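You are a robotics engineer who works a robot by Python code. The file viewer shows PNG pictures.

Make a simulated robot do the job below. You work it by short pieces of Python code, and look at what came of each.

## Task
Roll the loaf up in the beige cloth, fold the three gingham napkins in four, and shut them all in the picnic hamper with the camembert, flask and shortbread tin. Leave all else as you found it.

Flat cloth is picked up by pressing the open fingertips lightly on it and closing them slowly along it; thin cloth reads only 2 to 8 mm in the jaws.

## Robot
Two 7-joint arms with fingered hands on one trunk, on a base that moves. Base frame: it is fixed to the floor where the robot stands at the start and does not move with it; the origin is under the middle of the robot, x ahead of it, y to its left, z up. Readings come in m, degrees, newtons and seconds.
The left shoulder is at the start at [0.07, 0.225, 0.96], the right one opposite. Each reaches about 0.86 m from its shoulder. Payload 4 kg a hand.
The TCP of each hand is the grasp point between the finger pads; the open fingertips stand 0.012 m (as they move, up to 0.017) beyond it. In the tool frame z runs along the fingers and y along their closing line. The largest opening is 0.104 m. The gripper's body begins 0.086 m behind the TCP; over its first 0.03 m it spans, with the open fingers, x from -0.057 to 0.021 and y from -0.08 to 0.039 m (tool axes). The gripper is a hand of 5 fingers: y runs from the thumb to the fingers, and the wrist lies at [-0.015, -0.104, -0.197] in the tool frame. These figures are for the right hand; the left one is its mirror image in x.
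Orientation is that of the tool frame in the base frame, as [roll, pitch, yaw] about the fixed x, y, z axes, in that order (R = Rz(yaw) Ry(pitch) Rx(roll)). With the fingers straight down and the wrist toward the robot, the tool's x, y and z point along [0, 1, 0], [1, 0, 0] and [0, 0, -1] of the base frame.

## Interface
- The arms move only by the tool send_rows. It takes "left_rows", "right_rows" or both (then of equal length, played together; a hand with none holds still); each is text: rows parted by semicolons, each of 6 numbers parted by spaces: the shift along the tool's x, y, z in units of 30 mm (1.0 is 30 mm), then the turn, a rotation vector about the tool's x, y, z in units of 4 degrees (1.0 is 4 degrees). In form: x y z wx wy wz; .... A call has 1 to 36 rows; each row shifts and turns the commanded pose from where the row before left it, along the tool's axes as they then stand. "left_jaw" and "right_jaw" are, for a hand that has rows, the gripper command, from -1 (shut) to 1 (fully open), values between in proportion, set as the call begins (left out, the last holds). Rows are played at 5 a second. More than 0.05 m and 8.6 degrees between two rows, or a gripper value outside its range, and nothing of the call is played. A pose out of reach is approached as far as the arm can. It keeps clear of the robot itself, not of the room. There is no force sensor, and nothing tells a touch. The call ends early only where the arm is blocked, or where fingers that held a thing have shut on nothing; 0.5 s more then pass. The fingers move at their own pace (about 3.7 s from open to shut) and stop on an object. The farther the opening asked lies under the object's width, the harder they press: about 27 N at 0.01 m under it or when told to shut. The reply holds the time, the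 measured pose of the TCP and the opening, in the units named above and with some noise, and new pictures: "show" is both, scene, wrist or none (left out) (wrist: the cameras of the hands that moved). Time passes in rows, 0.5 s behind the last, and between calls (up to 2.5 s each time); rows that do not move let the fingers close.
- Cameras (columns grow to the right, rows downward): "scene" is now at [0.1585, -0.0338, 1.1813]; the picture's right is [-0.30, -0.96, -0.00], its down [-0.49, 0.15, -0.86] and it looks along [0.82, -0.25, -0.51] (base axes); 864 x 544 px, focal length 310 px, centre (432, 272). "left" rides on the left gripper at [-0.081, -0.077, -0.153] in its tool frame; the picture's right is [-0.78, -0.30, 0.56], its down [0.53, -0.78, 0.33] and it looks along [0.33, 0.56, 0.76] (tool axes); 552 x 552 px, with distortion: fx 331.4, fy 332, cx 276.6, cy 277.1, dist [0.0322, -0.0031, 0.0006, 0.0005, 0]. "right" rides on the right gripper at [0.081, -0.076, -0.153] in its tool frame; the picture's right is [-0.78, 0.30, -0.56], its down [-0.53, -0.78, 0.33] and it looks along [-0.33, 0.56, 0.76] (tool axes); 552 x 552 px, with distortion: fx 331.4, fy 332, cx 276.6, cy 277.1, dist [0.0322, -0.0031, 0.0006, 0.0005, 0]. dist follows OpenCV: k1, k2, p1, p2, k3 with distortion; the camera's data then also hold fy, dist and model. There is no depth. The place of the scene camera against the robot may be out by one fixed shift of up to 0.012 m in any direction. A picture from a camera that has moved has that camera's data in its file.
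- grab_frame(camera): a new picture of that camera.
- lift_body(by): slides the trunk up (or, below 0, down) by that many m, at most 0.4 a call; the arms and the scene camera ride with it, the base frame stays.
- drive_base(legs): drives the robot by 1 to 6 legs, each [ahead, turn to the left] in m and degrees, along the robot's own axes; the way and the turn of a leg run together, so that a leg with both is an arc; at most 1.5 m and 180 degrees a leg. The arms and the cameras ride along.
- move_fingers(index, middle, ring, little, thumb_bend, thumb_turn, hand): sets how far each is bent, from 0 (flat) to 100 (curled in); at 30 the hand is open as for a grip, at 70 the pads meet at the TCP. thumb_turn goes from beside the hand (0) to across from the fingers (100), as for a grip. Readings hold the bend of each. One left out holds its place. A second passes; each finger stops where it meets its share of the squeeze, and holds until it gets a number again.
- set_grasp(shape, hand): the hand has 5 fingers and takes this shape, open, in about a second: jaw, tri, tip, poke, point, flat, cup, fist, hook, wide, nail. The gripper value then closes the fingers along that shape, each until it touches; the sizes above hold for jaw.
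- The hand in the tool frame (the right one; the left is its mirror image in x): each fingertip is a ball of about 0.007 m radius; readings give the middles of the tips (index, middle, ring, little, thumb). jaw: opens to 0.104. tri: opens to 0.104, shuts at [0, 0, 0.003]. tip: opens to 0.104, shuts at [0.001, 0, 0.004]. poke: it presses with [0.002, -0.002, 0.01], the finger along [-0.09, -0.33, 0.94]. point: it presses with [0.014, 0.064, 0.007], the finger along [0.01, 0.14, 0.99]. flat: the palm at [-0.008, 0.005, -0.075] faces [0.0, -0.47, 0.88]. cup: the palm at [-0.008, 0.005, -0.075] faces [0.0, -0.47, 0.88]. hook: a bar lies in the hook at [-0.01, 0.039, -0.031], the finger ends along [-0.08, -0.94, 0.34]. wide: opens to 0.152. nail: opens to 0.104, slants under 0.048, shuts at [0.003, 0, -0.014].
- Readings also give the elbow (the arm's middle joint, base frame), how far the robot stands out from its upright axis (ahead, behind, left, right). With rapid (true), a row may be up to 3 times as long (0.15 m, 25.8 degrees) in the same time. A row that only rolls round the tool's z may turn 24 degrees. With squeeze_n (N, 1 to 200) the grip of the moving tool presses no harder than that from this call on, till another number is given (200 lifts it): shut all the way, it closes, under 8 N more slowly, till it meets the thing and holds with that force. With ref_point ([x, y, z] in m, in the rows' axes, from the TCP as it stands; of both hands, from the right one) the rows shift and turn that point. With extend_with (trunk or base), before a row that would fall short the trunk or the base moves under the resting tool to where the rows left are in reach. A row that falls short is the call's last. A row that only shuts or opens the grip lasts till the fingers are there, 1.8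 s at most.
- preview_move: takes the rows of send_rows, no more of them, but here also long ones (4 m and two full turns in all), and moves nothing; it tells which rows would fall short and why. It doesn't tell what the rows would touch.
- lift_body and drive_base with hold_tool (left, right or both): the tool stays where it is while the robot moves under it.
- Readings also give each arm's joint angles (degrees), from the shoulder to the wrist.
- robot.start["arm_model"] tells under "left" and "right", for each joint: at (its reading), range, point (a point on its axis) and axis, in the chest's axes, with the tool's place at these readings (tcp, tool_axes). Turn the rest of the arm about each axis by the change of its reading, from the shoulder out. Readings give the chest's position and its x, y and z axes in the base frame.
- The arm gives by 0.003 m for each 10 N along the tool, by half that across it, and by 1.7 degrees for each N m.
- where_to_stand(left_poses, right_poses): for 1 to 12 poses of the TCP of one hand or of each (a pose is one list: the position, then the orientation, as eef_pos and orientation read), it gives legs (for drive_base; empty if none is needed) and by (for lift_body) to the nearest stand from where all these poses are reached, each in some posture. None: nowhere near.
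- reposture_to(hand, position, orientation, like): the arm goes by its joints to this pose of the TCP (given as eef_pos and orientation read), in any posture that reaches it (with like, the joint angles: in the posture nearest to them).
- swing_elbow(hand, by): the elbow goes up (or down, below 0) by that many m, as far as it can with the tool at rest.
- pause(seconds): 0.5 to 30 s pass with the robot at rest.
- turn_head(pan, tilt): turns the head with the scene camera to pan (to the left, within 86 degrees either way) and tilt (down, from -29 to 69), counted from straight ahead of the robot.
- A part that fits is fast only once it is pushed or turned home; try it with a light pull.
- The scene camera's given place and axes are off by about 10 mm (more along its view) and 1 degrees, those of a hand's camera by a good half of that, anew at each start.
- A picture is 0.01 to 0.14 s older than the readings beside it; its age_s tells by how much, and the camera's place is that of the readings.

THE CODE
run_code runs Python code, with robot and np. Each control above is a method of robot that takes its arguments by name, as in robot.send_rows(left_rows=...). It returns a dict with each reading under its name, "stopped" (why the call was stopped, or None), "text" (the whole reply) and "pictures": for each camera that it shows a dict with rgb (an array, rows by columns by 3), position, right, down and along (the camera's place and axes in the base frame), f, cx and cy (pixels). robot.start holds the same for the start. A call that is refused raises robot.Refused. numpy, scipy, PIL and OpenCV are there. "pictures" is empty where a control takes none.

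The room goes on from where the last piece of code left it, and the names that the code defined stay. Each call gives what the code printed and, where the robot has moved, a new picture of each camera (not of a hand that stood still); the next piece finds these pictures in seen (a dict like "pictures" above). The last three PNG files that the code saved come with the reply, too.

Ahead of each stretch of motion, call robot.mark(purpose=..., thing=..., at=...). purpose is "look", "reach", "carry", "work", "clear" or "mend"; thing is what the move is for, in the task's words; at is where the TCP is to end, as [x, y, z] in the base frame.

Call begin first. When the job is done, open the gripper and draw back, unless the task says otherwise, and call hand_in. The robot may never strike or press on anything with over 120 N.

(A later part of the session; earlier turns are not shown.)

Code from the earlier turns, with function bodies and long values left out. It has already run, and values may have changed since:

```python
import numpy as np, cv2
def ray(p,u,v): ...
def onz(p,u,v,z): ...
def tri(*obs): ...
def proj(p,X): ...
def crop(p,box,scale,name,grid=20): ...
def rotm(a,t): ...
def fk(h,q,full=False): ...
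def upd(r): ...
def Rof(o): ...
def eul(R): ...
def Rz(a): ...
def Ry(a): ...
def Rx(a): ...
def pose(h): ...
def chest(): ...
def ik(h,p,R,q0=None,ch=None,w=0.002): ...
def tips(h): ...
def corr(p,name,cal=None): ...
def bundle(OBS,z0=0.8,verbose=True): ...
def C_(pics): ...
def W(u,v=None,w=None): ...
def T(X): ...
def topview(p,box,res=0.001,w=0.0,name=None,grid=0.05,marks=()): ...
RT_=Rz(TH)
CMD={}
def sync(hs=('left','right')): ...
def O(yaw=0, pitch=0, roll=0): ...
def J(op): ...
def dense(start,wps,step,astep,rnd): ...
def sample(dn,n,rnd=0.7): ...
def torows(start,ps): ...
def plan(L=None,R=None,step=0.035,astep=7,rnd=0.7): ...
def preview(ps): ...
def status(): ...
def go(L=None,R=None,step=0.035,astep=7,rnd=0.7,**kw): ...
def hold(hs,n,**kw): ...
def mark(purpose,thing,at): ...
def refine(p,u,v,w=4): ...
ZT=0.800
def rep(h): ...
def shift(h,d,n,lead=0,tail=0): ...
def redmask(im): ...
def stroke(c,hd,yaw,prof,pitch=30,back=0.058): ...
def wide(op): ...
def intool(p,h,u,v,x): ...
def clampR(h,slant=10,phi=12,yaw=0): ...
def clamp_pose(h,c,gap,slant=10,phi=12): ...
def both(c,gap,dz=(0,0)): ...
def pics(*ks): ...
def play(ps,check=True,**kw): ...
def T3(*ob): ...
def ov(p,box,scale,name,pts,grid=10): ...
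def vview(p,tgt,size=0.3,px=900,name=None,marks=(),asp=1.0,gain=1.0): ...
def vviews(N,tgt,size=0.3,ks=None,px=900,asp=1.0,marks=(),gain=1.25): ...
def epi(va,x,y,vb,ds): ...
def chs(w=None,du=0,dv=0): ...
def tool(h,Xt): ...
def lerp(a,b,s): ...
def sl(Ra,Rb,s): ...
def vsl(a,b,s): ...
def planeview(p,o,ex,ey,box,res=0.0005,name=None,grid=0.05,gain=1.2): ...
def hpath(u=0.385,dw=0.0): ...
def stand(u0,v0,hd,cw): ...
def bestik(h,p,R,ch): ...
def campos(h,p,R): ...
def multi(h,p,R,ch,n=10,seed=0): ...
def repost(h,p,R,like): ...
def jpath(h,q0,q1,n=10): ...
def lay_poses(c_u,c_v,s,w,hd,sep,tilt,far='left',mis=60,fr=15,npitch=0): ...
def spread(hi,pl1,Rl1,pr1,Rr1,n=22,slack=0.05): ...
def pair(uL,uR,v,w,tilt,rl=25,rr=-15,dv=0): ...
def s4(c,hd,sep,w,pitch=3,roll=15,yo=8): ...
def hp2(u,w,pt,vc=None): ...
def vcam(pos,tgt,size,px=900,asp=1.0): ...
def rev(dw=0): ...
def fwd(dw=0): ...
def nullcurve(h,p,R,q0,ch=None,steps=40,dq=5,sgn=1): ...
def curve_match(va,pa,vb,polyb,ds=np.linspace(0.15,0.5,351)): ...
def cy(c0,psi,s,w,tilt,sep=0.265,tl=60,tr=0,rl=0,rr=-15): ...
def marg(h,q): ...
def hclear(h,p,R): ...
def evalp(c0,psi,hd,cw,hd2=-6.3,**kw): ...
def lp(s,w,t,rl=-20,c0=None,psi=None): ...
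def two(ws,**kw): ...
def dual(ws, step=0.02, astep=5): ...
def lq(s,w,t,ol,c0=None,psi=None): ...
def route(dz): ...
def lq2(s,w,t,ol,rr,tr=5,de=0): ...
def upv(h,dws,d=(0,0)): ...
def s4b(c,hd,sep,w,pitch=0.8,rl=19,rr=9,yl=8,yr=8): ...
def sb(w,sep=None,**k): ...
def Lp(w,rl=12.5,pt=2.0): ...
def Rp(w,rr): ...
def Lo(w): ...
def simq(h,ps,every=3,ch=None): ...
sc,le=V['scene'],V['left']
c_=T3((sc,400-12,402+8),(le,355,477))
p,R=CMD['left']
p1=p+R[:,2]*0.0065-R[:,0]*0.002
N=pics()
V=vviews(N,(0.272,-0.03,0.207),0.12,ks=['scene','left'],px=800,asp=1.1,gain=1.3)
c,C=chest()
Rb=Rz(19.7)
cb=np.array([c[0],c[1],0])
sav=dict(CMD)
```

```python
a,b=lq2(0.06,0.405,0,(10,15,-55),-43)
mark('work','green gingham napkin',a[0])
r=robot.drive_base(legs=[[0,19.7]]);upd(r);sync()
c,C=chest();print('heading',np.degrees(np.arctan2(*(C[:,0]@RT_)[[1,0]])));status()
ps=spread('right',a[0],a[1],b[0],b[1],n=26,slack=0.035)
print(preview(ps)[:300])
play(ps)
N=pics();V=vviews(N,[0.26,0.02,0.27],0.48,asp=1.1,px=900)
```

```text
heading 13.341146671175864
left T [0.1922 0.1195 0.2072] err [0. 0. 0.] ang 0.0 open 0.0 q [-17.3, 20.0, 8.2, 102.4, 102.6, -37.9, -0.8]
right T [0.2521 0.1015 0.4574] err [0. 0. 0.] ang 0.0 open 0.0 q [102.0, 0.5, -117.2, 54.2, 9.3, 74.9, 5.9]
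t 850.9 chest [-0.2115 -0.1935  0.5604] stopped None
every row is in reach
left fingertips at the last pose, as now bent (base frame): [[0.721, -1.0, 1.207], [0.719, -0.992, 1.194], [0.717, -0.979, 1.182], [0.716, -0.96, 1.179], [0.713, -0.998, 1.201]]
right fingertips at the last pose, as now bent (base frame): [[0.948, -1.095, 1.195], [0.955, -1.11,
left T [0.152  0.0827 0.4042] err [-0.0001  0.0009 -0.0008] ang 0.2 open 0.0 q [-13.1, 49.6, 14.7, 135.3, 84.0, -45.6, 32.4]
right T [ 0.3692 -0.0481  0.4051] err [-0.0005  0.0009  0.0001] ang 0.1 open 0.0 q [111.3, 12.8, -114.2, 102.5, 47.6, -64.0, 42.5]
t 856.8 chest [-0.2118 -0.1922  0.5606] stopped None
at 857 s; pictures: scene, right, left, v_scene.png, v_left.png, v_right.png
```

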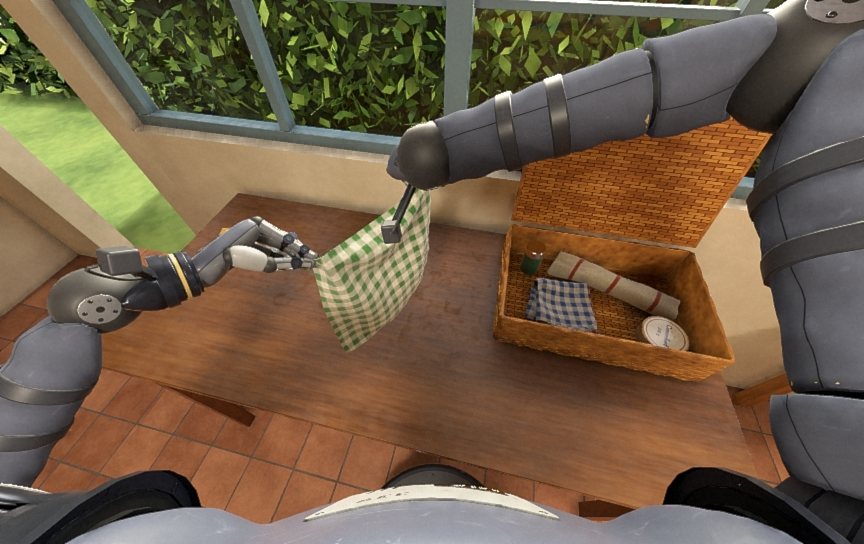

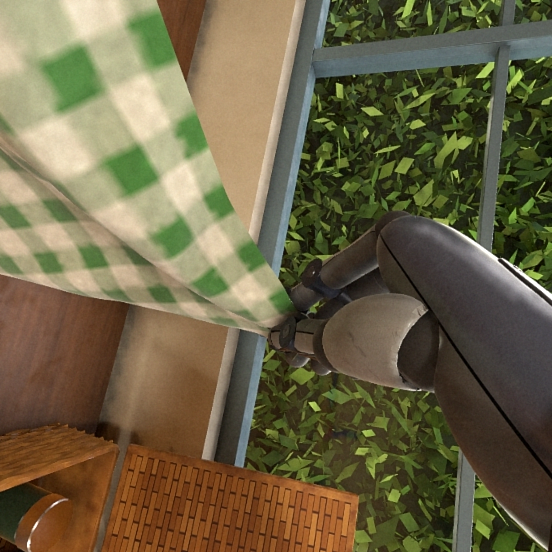

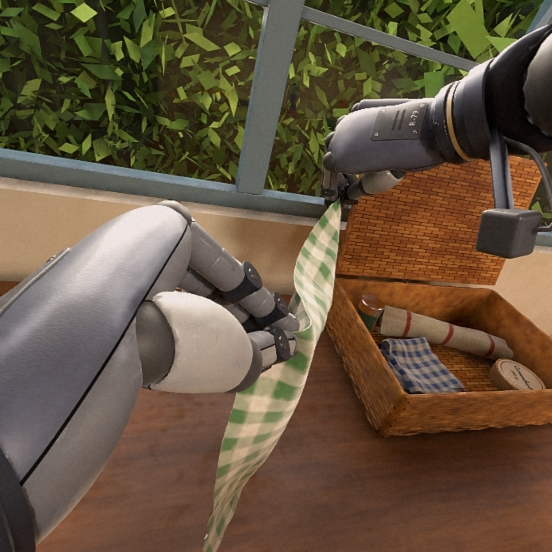

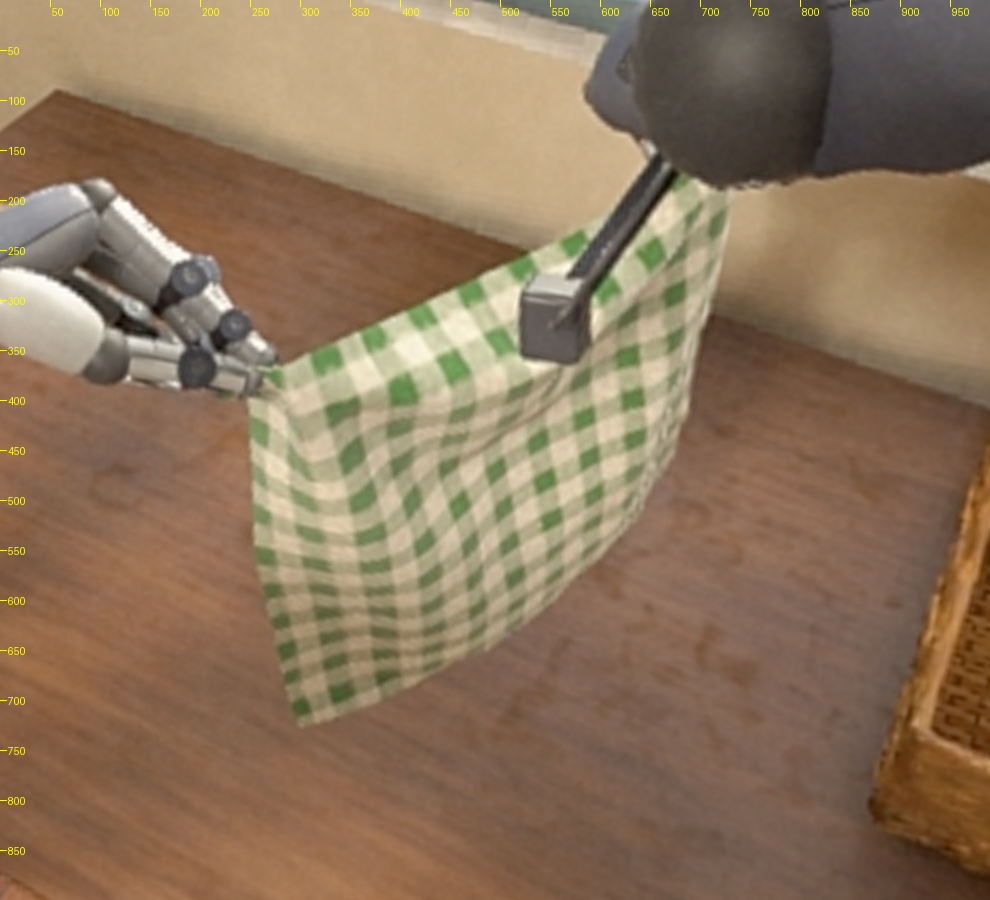

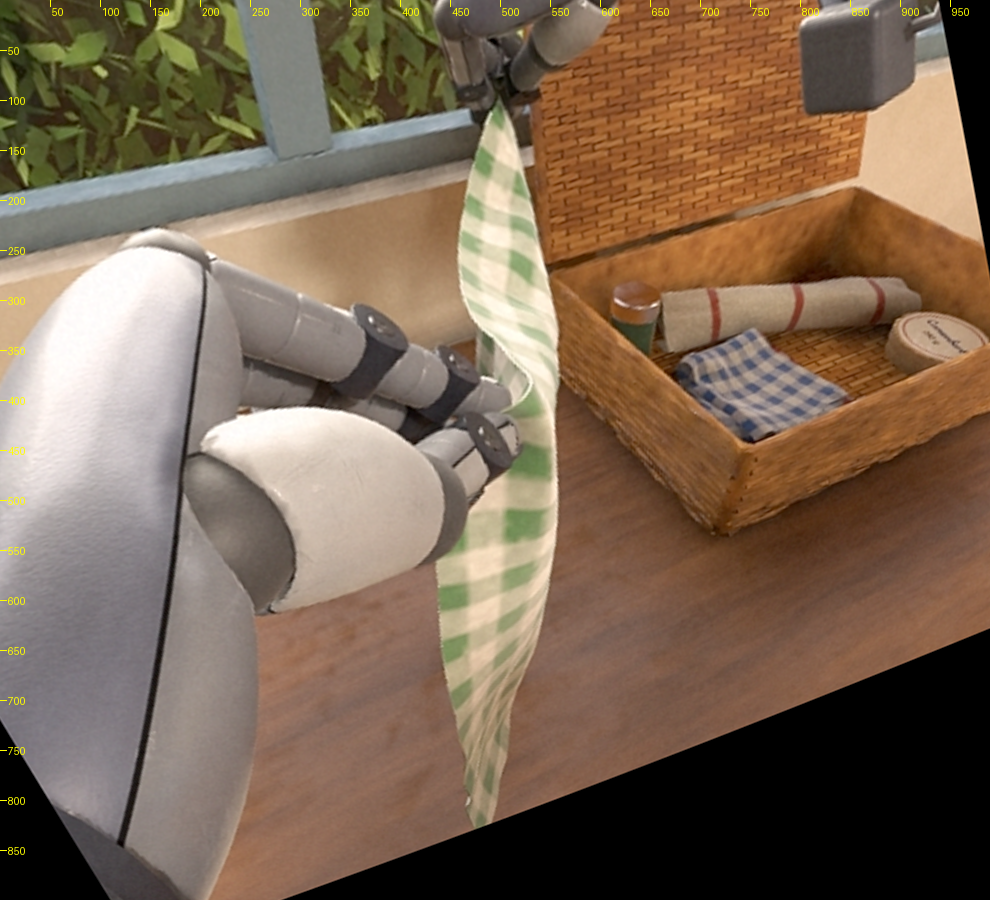

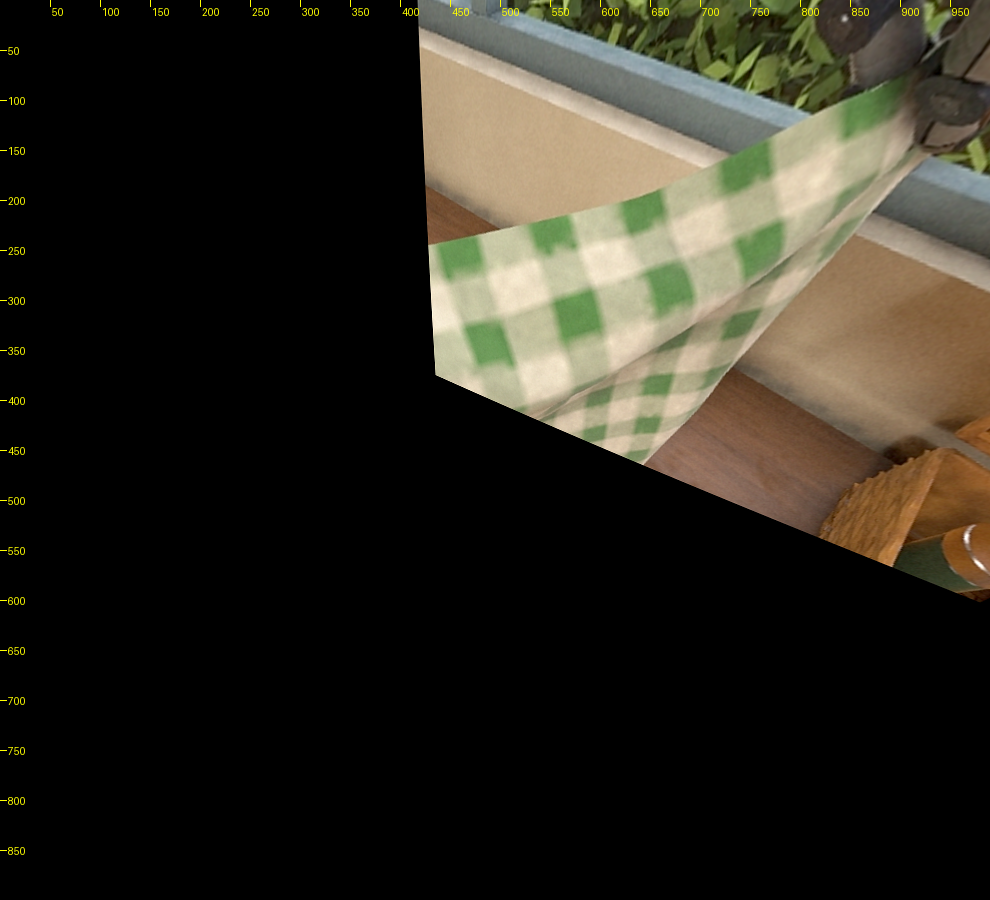

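```python
SEP=0.263
ps=dual([lq2(0.035,0.40,0,(5,10,-45),-46)],step=0.008,astep=3)
print(preview(ps)[:200]);simq('left',ps['left'])
play(ps)
r=robot.lift_body(by=-0.08);upd(r);sync();status()
N=pics();V=vviews(N,[0.27,-0.02,0.17],0.42,asp=1.1,px=900)
```

```text
every row is in reach
left fingertips at the last pose, as now bent (base frame): [[0.707, -1.021, 1.2], [0.703, -1.011, 1.189], [0.701, -0.996, 1.18], [0.7, -0.977, 1.179], [0.699, -1.018, 1.196]]
ri
left 0 [-12.1  51.5  13.9 136.7  81.7 -47.2  35.2] 0.0 [-0.28  0.29  0.36]
left 3 [ -7.4  56.9  10.2 140.4  76.7 -52.8  43. ] 0.0 [-0.26  0.31  0.38]
left T [0.1351 0.0637 0.3997] err [-0.0002  0.001  -0.0003] ang 0.4 open 0.0 q [-8.1, 57.0, 10.6, 140.2, 77.2, -52.1, 42.3]
right T [ 0.36   -0.0717  0.4006] err [-0.0008  0.001   0.0006] ang 0.2 open 0.0 q [111.7, 15.1, -115.7, 108.3, 43.5, -67.5, 45.2]
t 859.2 chest [-0.2122 -0.1921  0.5606] stopped None
left T [0.135  0.0636 0.3207] err [0. 0. 0.] ang 0.0 open 0.0 q [-8.2, 58.0, 10.6, 140.2, 77.5, -51.4, 42.6]
right T [ 0.3603 -0.072   0.3214] err [0. 0. 0.] ang 0.0 open 0.0 q [112.3, 14.9, -116.2, 108.2, 43.9, -67.0, 45.5]
t 860.8 chest [-0.2125 -0.1926  0.48  ] stopped None
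at 861 s; pictures: scene, right, left, v_scene.png, v_left.png, v_right.png
```

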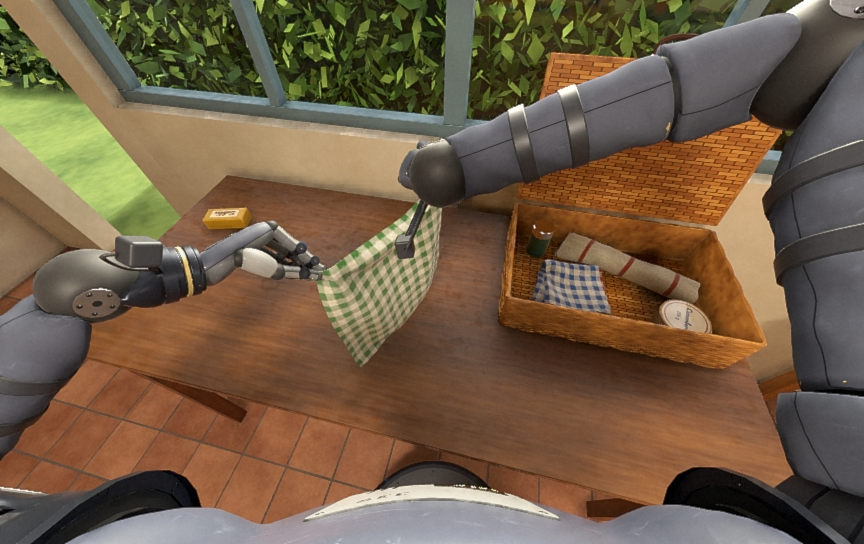

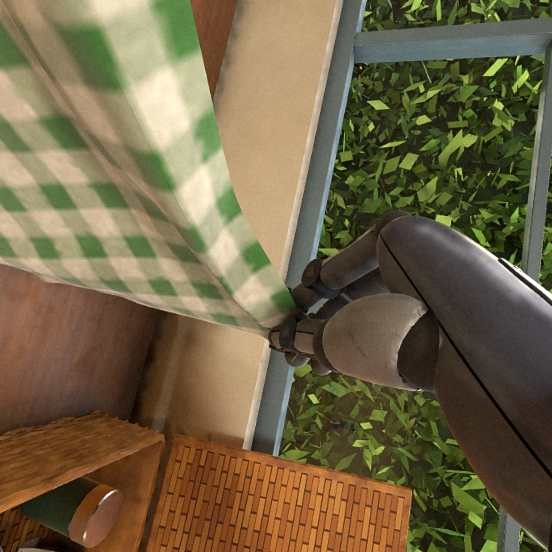

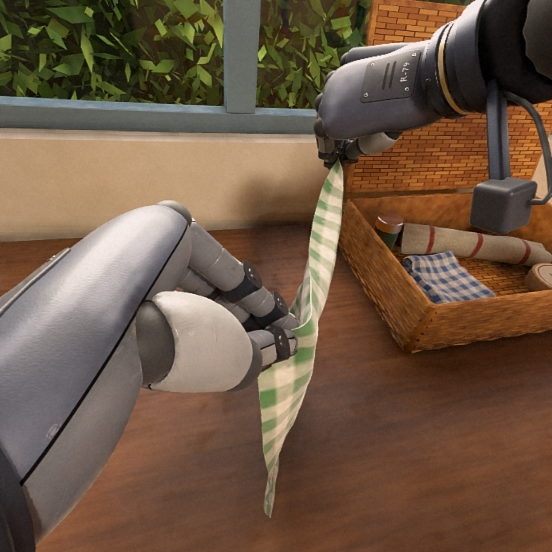

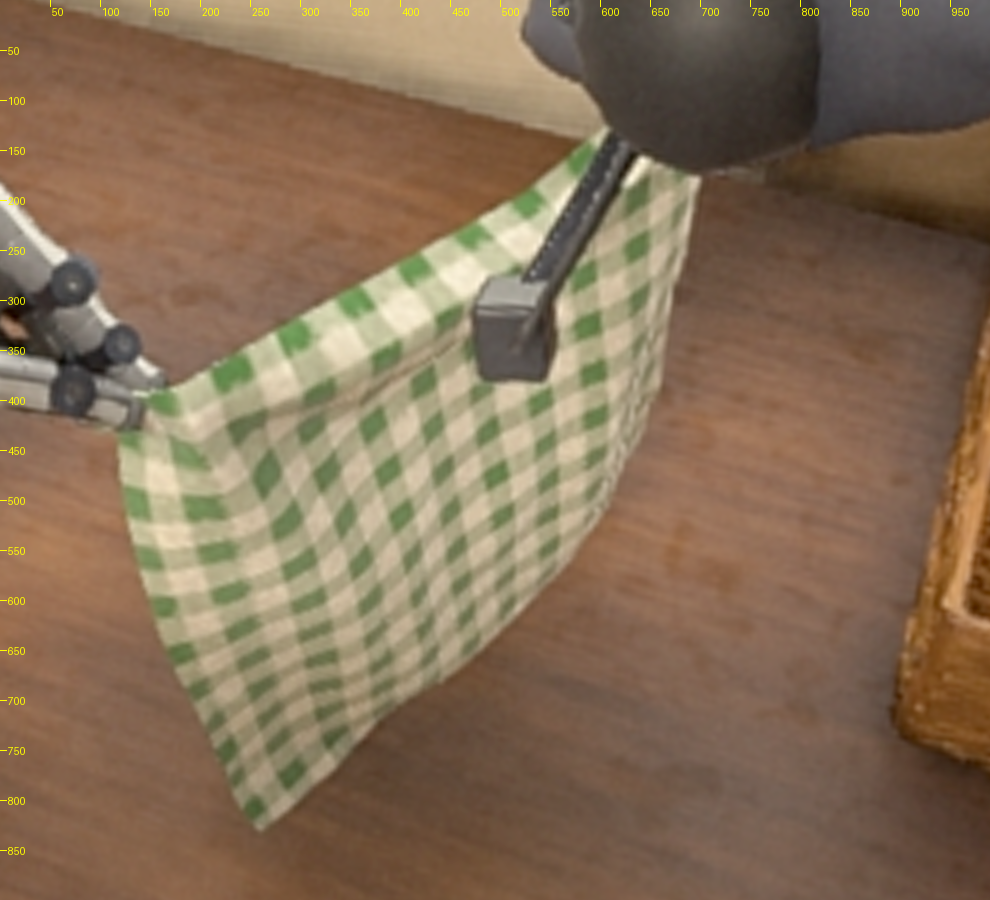

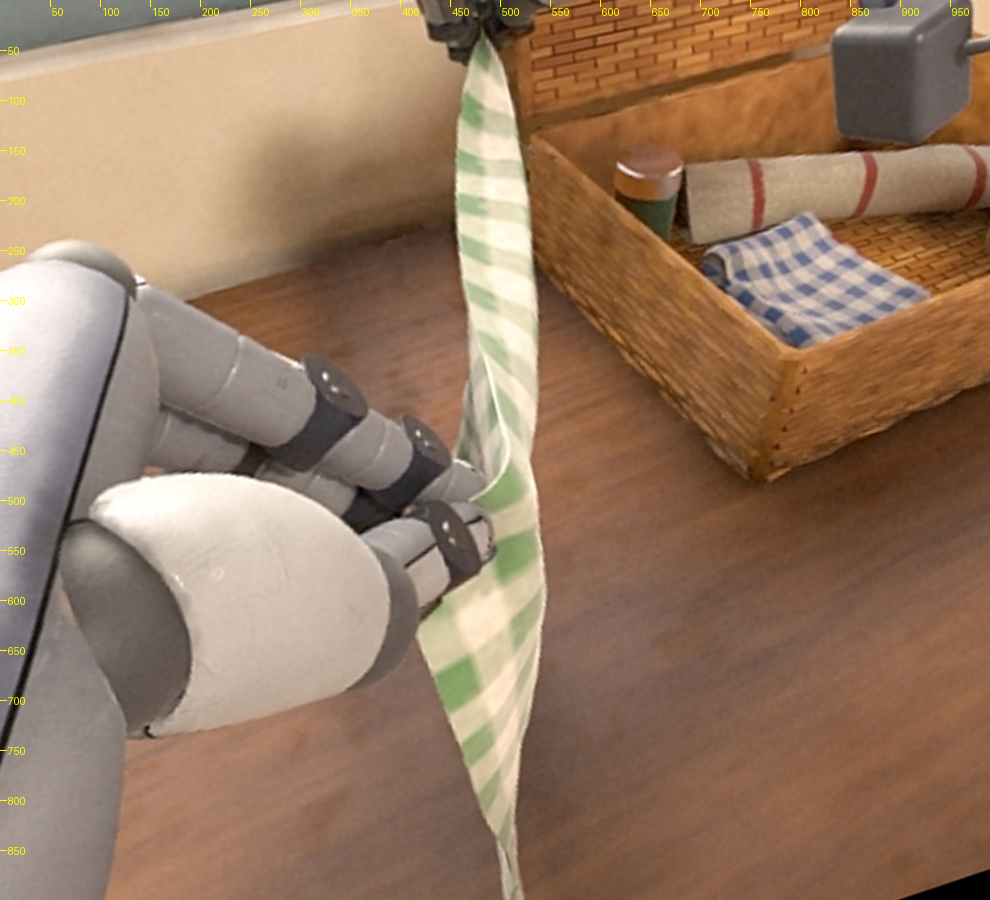

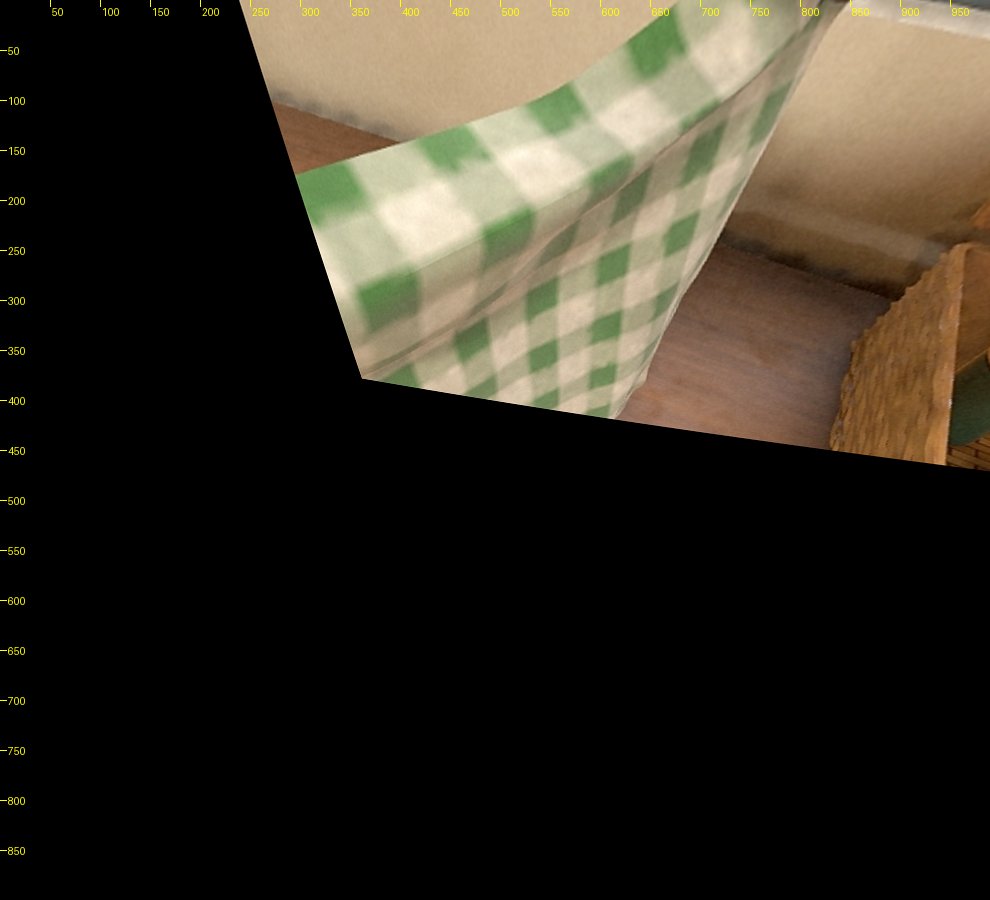

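```python
ws=[lq2(0.03,0.295,0,(5,5,-38),-46),lq2(0.045,0.278,0,(5,3,-33),-46),lq2(0.09,0.252,0,(5,0,-28),-45),lq2(0.168,0.205,3,(5,2,-24),-44),lq2(0.235,0.135,6,(5,3,-20),-42)]
ps=dual(ws,step=0.014,astep=4)
print(len(ps['left']),preview(ps)[:250]);simq('left',ps['left'],4);simq('right',ps['right'],8)
mark('work','green gingham napkin',ws[-1][1][0])
play(ps)
N=pics()
topview(N['scene'],(0.0,0.55,-0.3,0.35),0.0007,w=0.002,name='top.png')
topview(N['left'],(0.0,0.55,-0.3,0.35),0.0007,w=0.002,name='topl.png');None
```

```text
23 every row is in reach
left fingertips at the last pose, as now bent (base frame): [[0.792, -0.841, 0.931], [0.786, -0.827, 0.926], [0.782, -0.81, 0.924], [0.781, -0.793, 0.931], [0.783, -0.837, 0.93]]
right fingertips at the last pose, as now bent (b
left 0 [ -6.   59.1   7.7 140.7  74.5 -53.3  45.4] 0.0 [-0.26  0.32  0.31]
left 4 [  4.1  60.8  -4.2 139.4  66.  -61.8  50.2] 0.0 [-0.23  0.33  0.32]
left 8 [  9.8  60.9  -9.5 131.   67.  -64.4  43.5] 0.0 [-0.22  0.33  0.32]
left 12 [  9.6  60.2 -10.7 122.9  67.3 -60.7  34.6] 0.0 [-0.22  0.33  0.32]
left 16 [ 10.9  58.5 -12.8 114.2  67.5 -57.6  25.8] 0.0 [-0.21  0.33  0.31]
left 20 [ 12.6  55.5 -15.7 104.7  67.1 -54.4  17. ] 0.0 [-0.2   0.32  0.3 ]
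left 22 [ 14.   53.8 -17.1  99.6  67.2 -52.8  12.4] 0.0 [-0.19  0.31  0.29]
right 0 [ 111.4   14.9 -116.8  108.5   42.4  -67.1   46.4] 0.0 [ 0.22 -0.39  0.59]
right 8 [ 102.3    6.6 -118.8   93.4   38.4  -61.9   46.5] 0.0 [ 0.23 -0.34  0.54]
right 16 [  91.    -5.8 -119.7   66.6   35.4  -51.2   44.5] 0.0 [ 0.21 -0.27  0.48]
right 22 [  77.5  -18.9 -121.    34.    36.3  -36.8   37.9] 0.0 [ 0.17 -0.21  0.4 ]
left T [0.2363 0.2356 0.1333] err [-0.002   0.0014 -0.0017] ang 0.5 open 0.0 q [14.1, 54.8, -18.1, 99.6, 68.0, -52.1, 12.9]
right T [0.4634 0.0997 0.1339] err [-0.0004  0.001  -0.0011] ang 0.4 open 0.0 q [69.1, -16.3, -95.2, 34.1, 17.9, -40.7, 25.1]
t 866.8 chest [-0.2121 -0.1916  0.4806] stopped None
at 867 s; pictures: scene, right, left, top.png, topl.png
```

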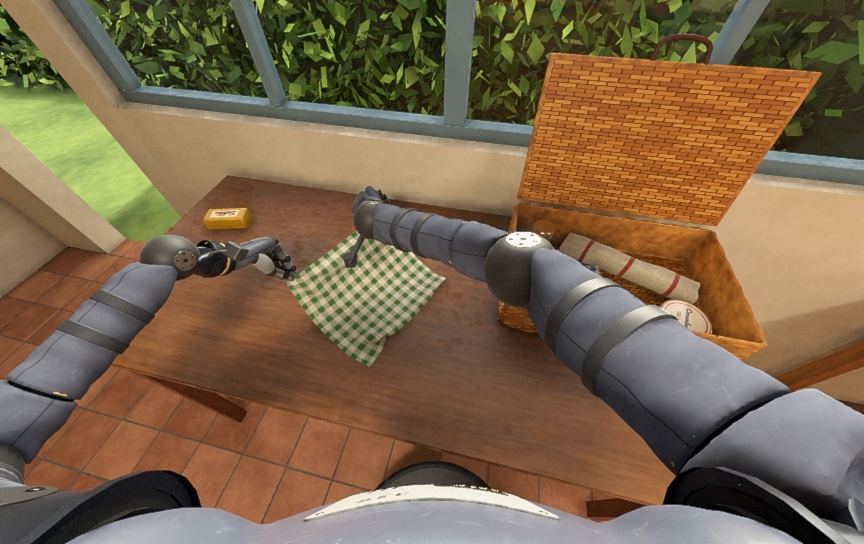

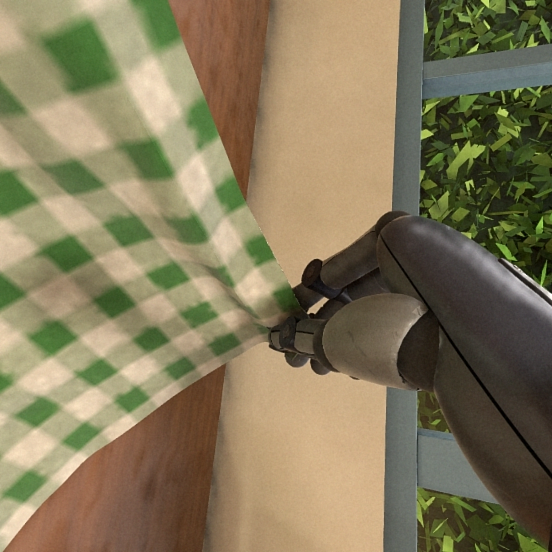

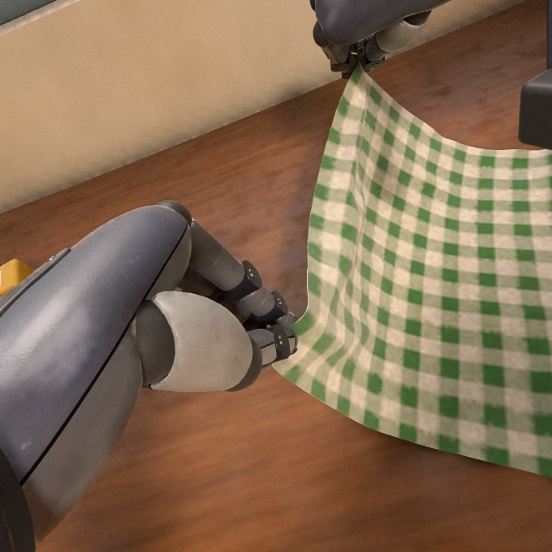

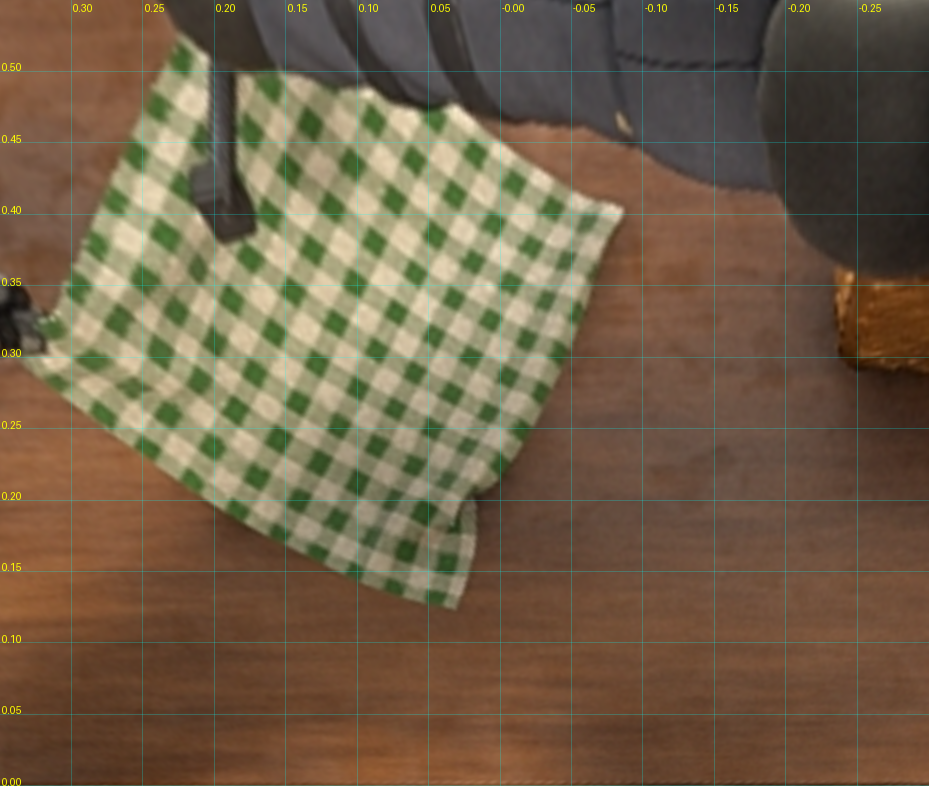

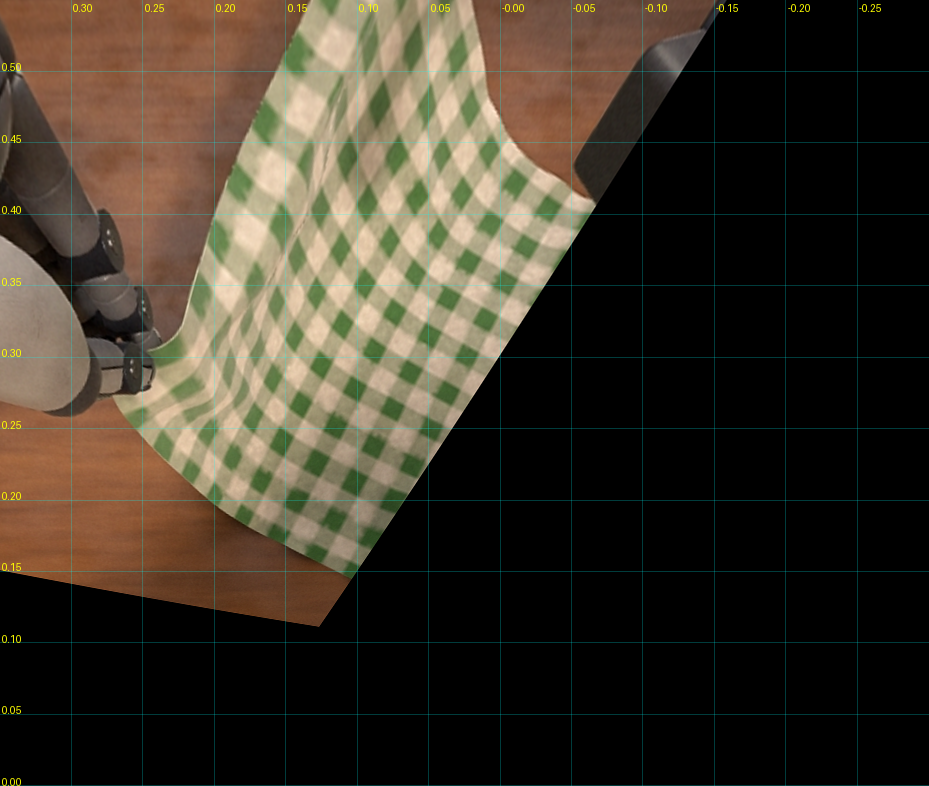

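```python
N=pics()
V=vviews(N,[0.2,0.04,0.01],0.22,asp=1.2,px=800,ks=['scene','left'])
topview(N['scene'],(0.08,0.5,-0.14,0.24),0.0004,w=0.002,name='top.png');None
```

```text
at 869 s; pictures: v_scene.png, v_left.png, top.png
```

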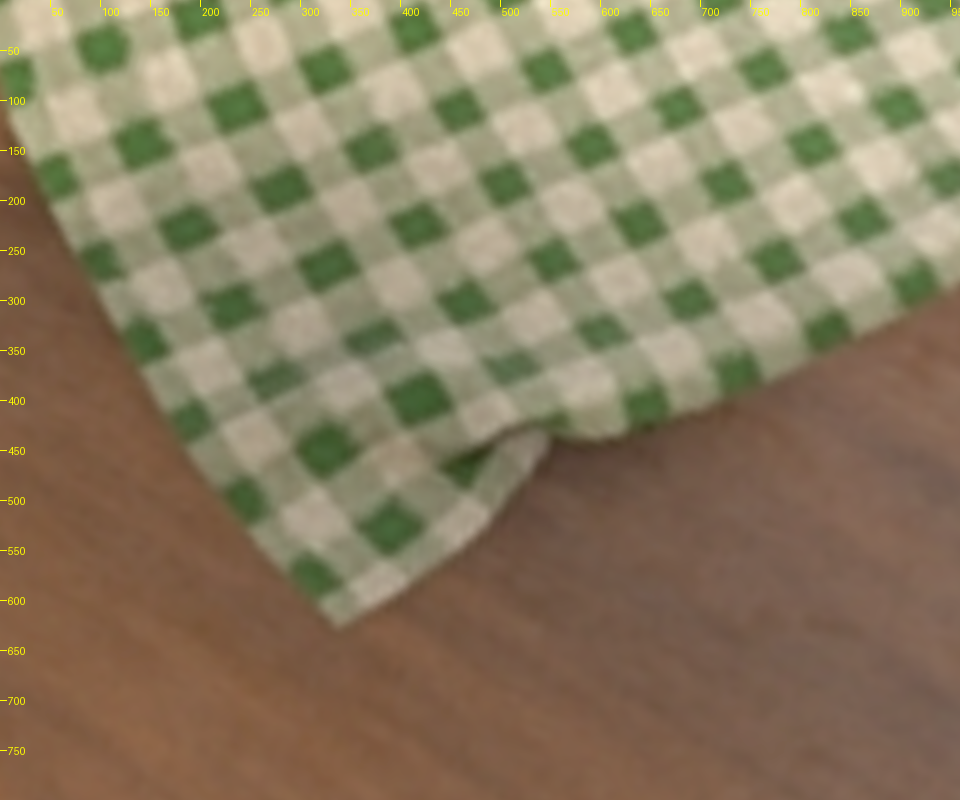

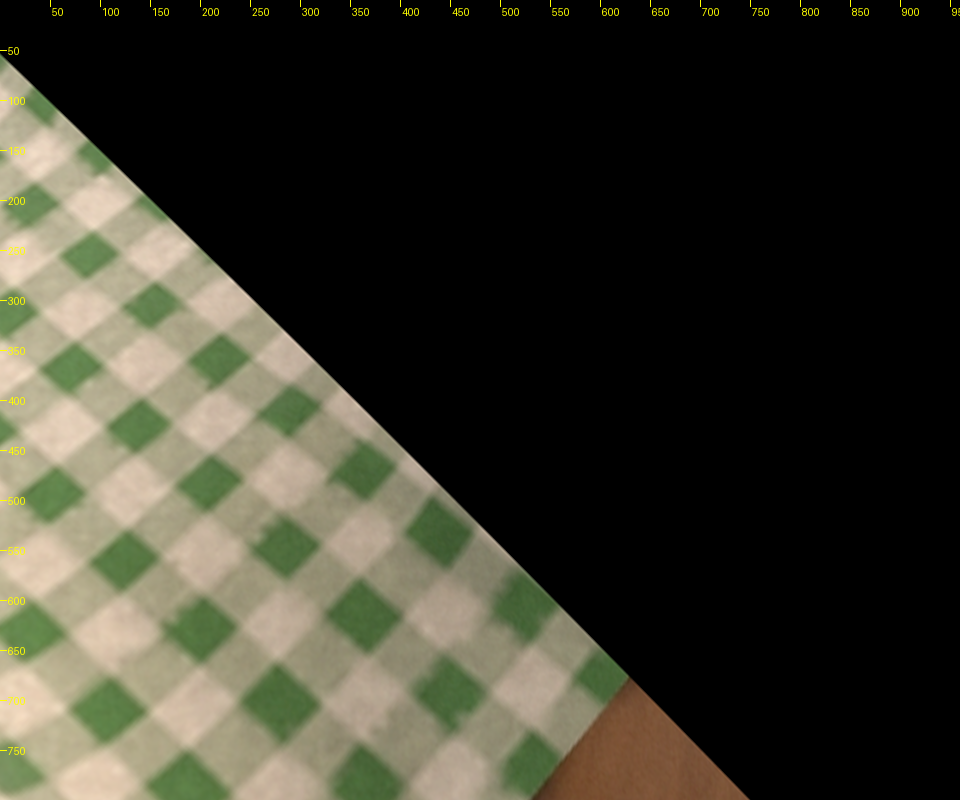

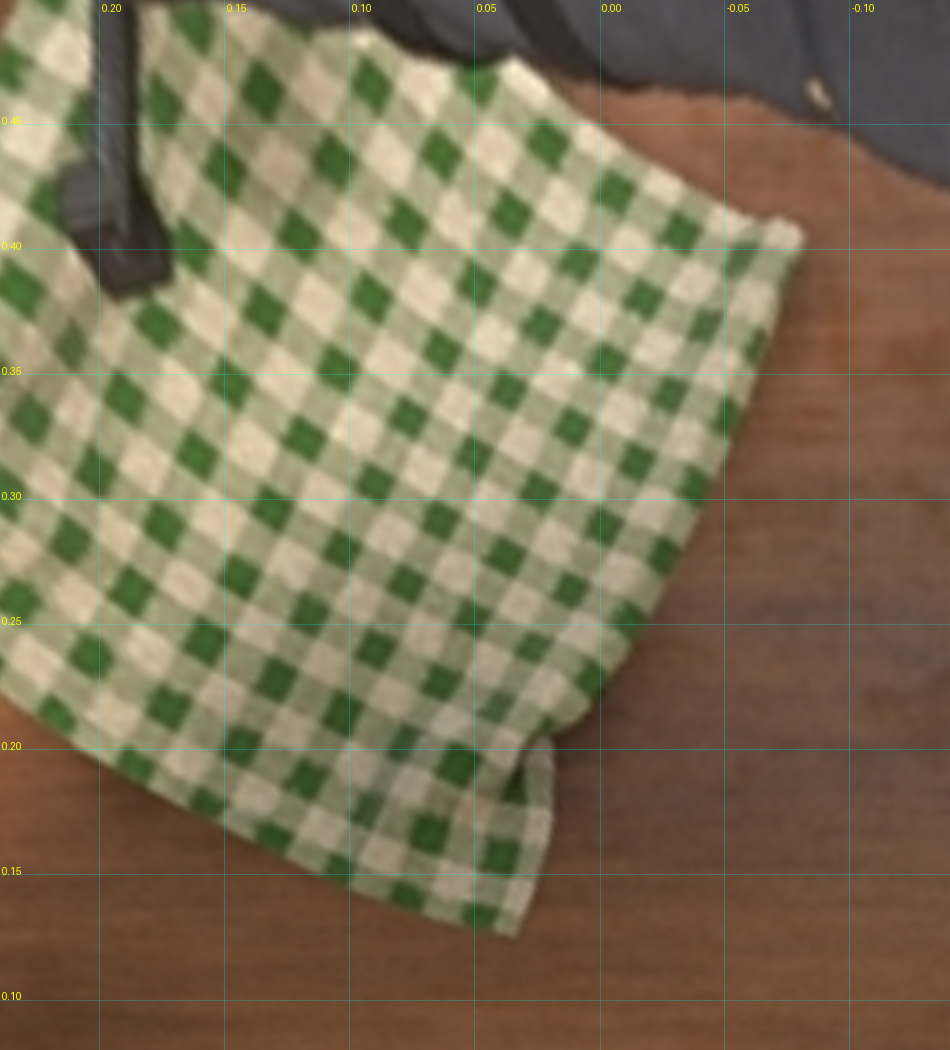

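```python
ws=[lq2(0.243,0.18,5,(5,3,-22),-43),lq2(0.247,0.212,4,(5,3,-24),-44)]
ps=dual(ws,step=0.011,astep=4)
print(len(ps['left']),preview(ps)[:250])
mark('mend','green gingham napkin',ws[-1][1][0])
play(ps)
N=pics()
topview(N['scene'],(0.08,0.5,-0.14,0.24),0.0004,w=0.002,name='top.png');None
```

```text
8 every row is in reach
left fingertips at the last pose, as now bent (base frame): [[0.798, -0.83, 1.008], [0.79, -0.817, 1.002], [0.787, -0.8, 0.999], [0.787, -0.782, 1.005], [0.79, -0.827, 1.008]]
right fingertips at the last pose, as now bent (base
left T [0.2427 0.2449 0.2109] err [-0.0018  0.0004 -0.0011] ang 0.5 open 0.0 q [20.4, 58.3, -14.8, 100.9, 76.3, -59.8, 14.5]
right T [0.4699 0.1092 0.2111] err [-0.0001  0.0002 -0.0009] ang 0.4 open 0.0 q [75.9, -16.4, -90.8, 38.1, 24.2, -48.2, 16.3]
t 871.0 chest [-0.2121 -0.1922  0.4806] stopped None
at 871 s; pictures: scene, right, left, top.png
```

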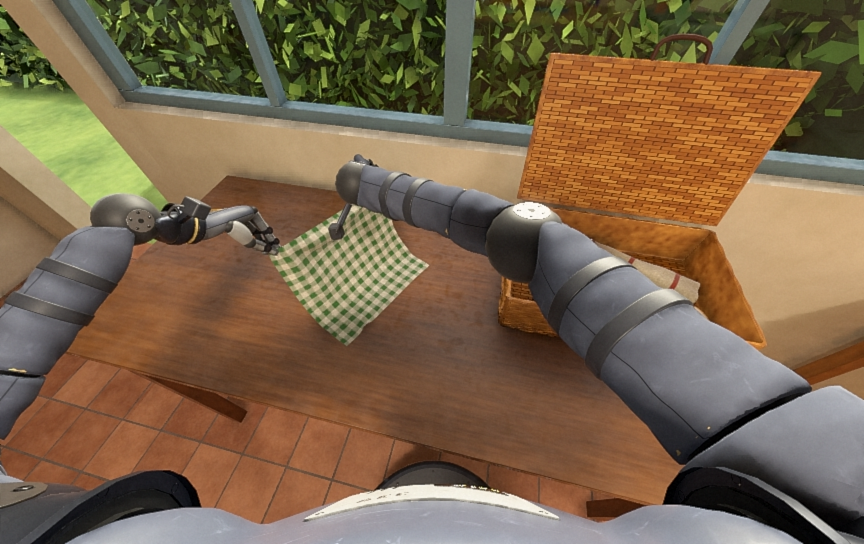

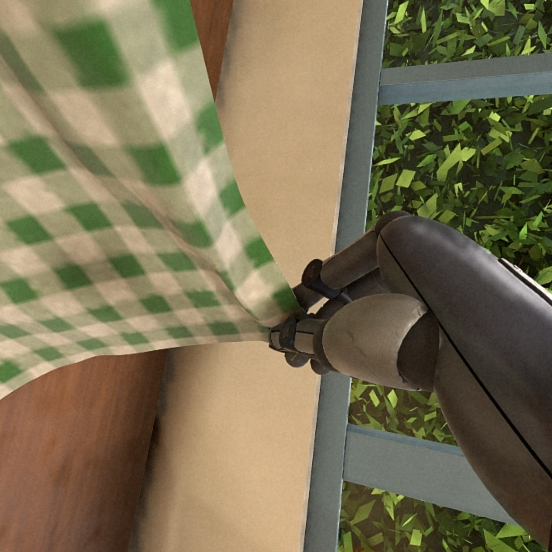

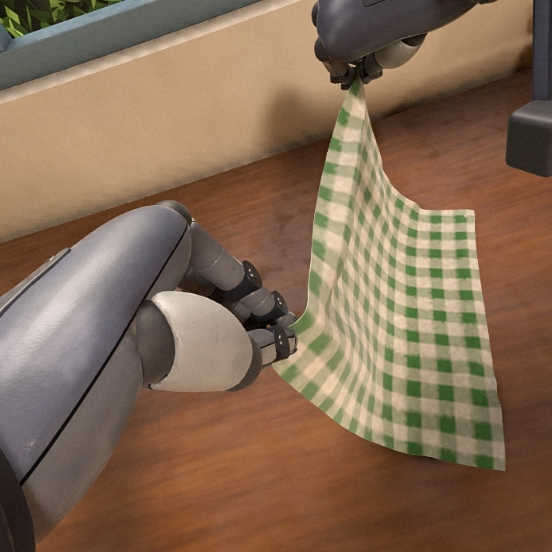

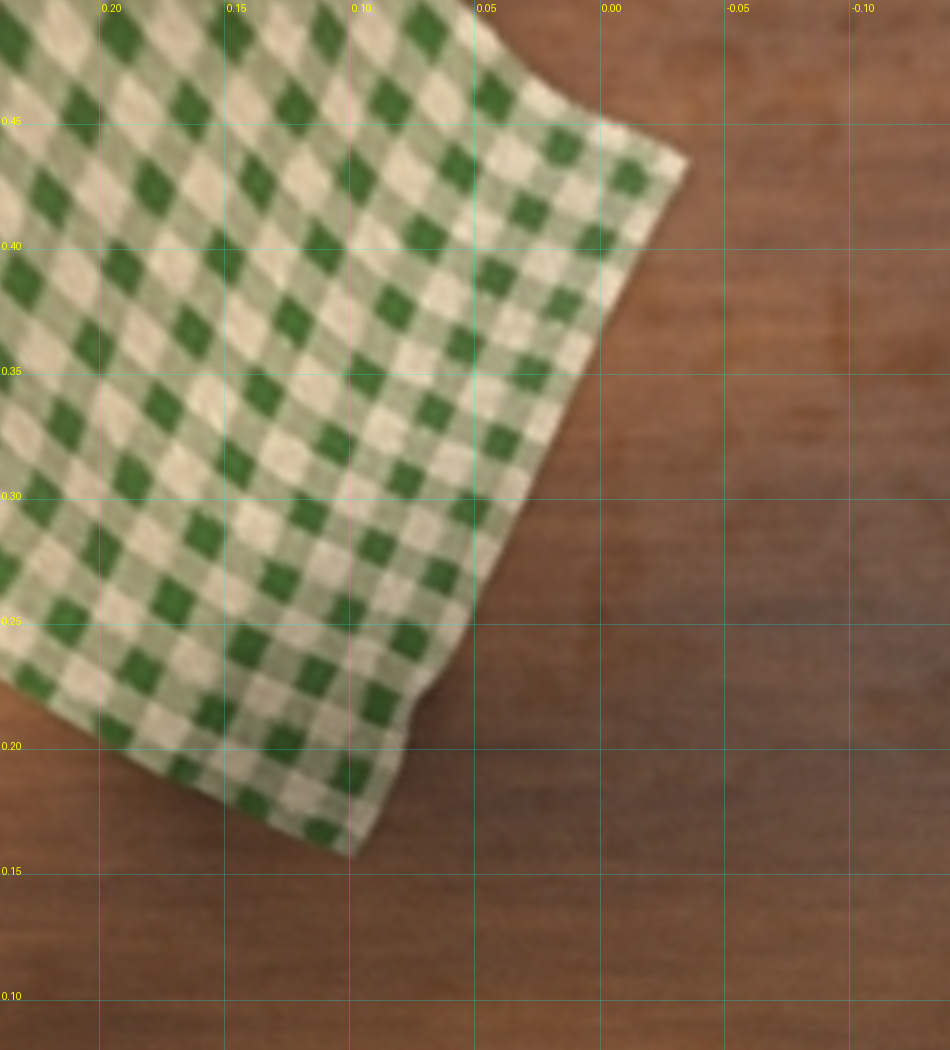

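```python
print(T(onz(N['left'],506,470,ZT+0.002)).round(4),T(onz(N['left'],474,210,ZT+0.002)).round(4))
PSI=64.3;C0=(0.2884,0.035)
ws=[lq2(0.148,0.175,5,(7,4,-22),-43,tr=2),lq2(0.138,0.135,7,(8,5,-20),-41,tr=2),lq2(0.115,0.115,10,(8,7,-20),-38,tr=2),lq2(0.072,0.085,13,(8,10,-18),-35,tr=3),lq2(0.027,0.042,16,(8,14,-15),-32),lq2(0.016,0.022,17,(8,15,-15),-30)]
ps=dual(ws,step=0.013,astep=4)
print(len(ps['left']),preview(ps)[:250])
mark('work','green gingham napkin',ws[-1][1][0])
play(ps)
N=pics()
topview(N['scene'],(0.08,0.55,-0.14,0.3),0.0005,w=0.004,name='top.png')
V=vviews(N,T(ws[-1][0][0]),0.16,asp=1.2,px=700,ks=['left'])
V.update(vviews(N,T(ws[-1][1][0]),0.16,asp=1.2,px=700,ks=['right']))
```

```text
[0.1596 0.1014 0.002 ] [ 0.4387 -0.0272  0.002 ]
23 every row is in reach
left fingertips at the last pose, as now bent (base frame): [[0.745, -0.973, 0.818], [0.736, -0.96, 0.814], [0.732, -0.942, 0.813], [0.729, -0.926, 0.822], [0.736, -0.97, 0.817]]
right fingertips at the last pose, as now bent (b
left T [0.1748 0.1064 0.0205] err [-0.002  -0.0001 -0.0015] ang 0.2 open 0.0 q [-13.7, 35.1, -17.4, 112.4, 18.3, -33.4, 29.5]
right T [ 0.4139 -0.0062  0.0207] err [ 0.      0.0014 -0.0013] ang 0.3 open 0.0 q [52.5, 11.7, -89.7, 64.1, -11.2, -28.4, 48.0]
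t 877.2 chest [-0.2122 -0.1922  0.4814] stopped None
at 877 s; pictures: scene, right, left, top.png, v_left.png, v_right.png
```

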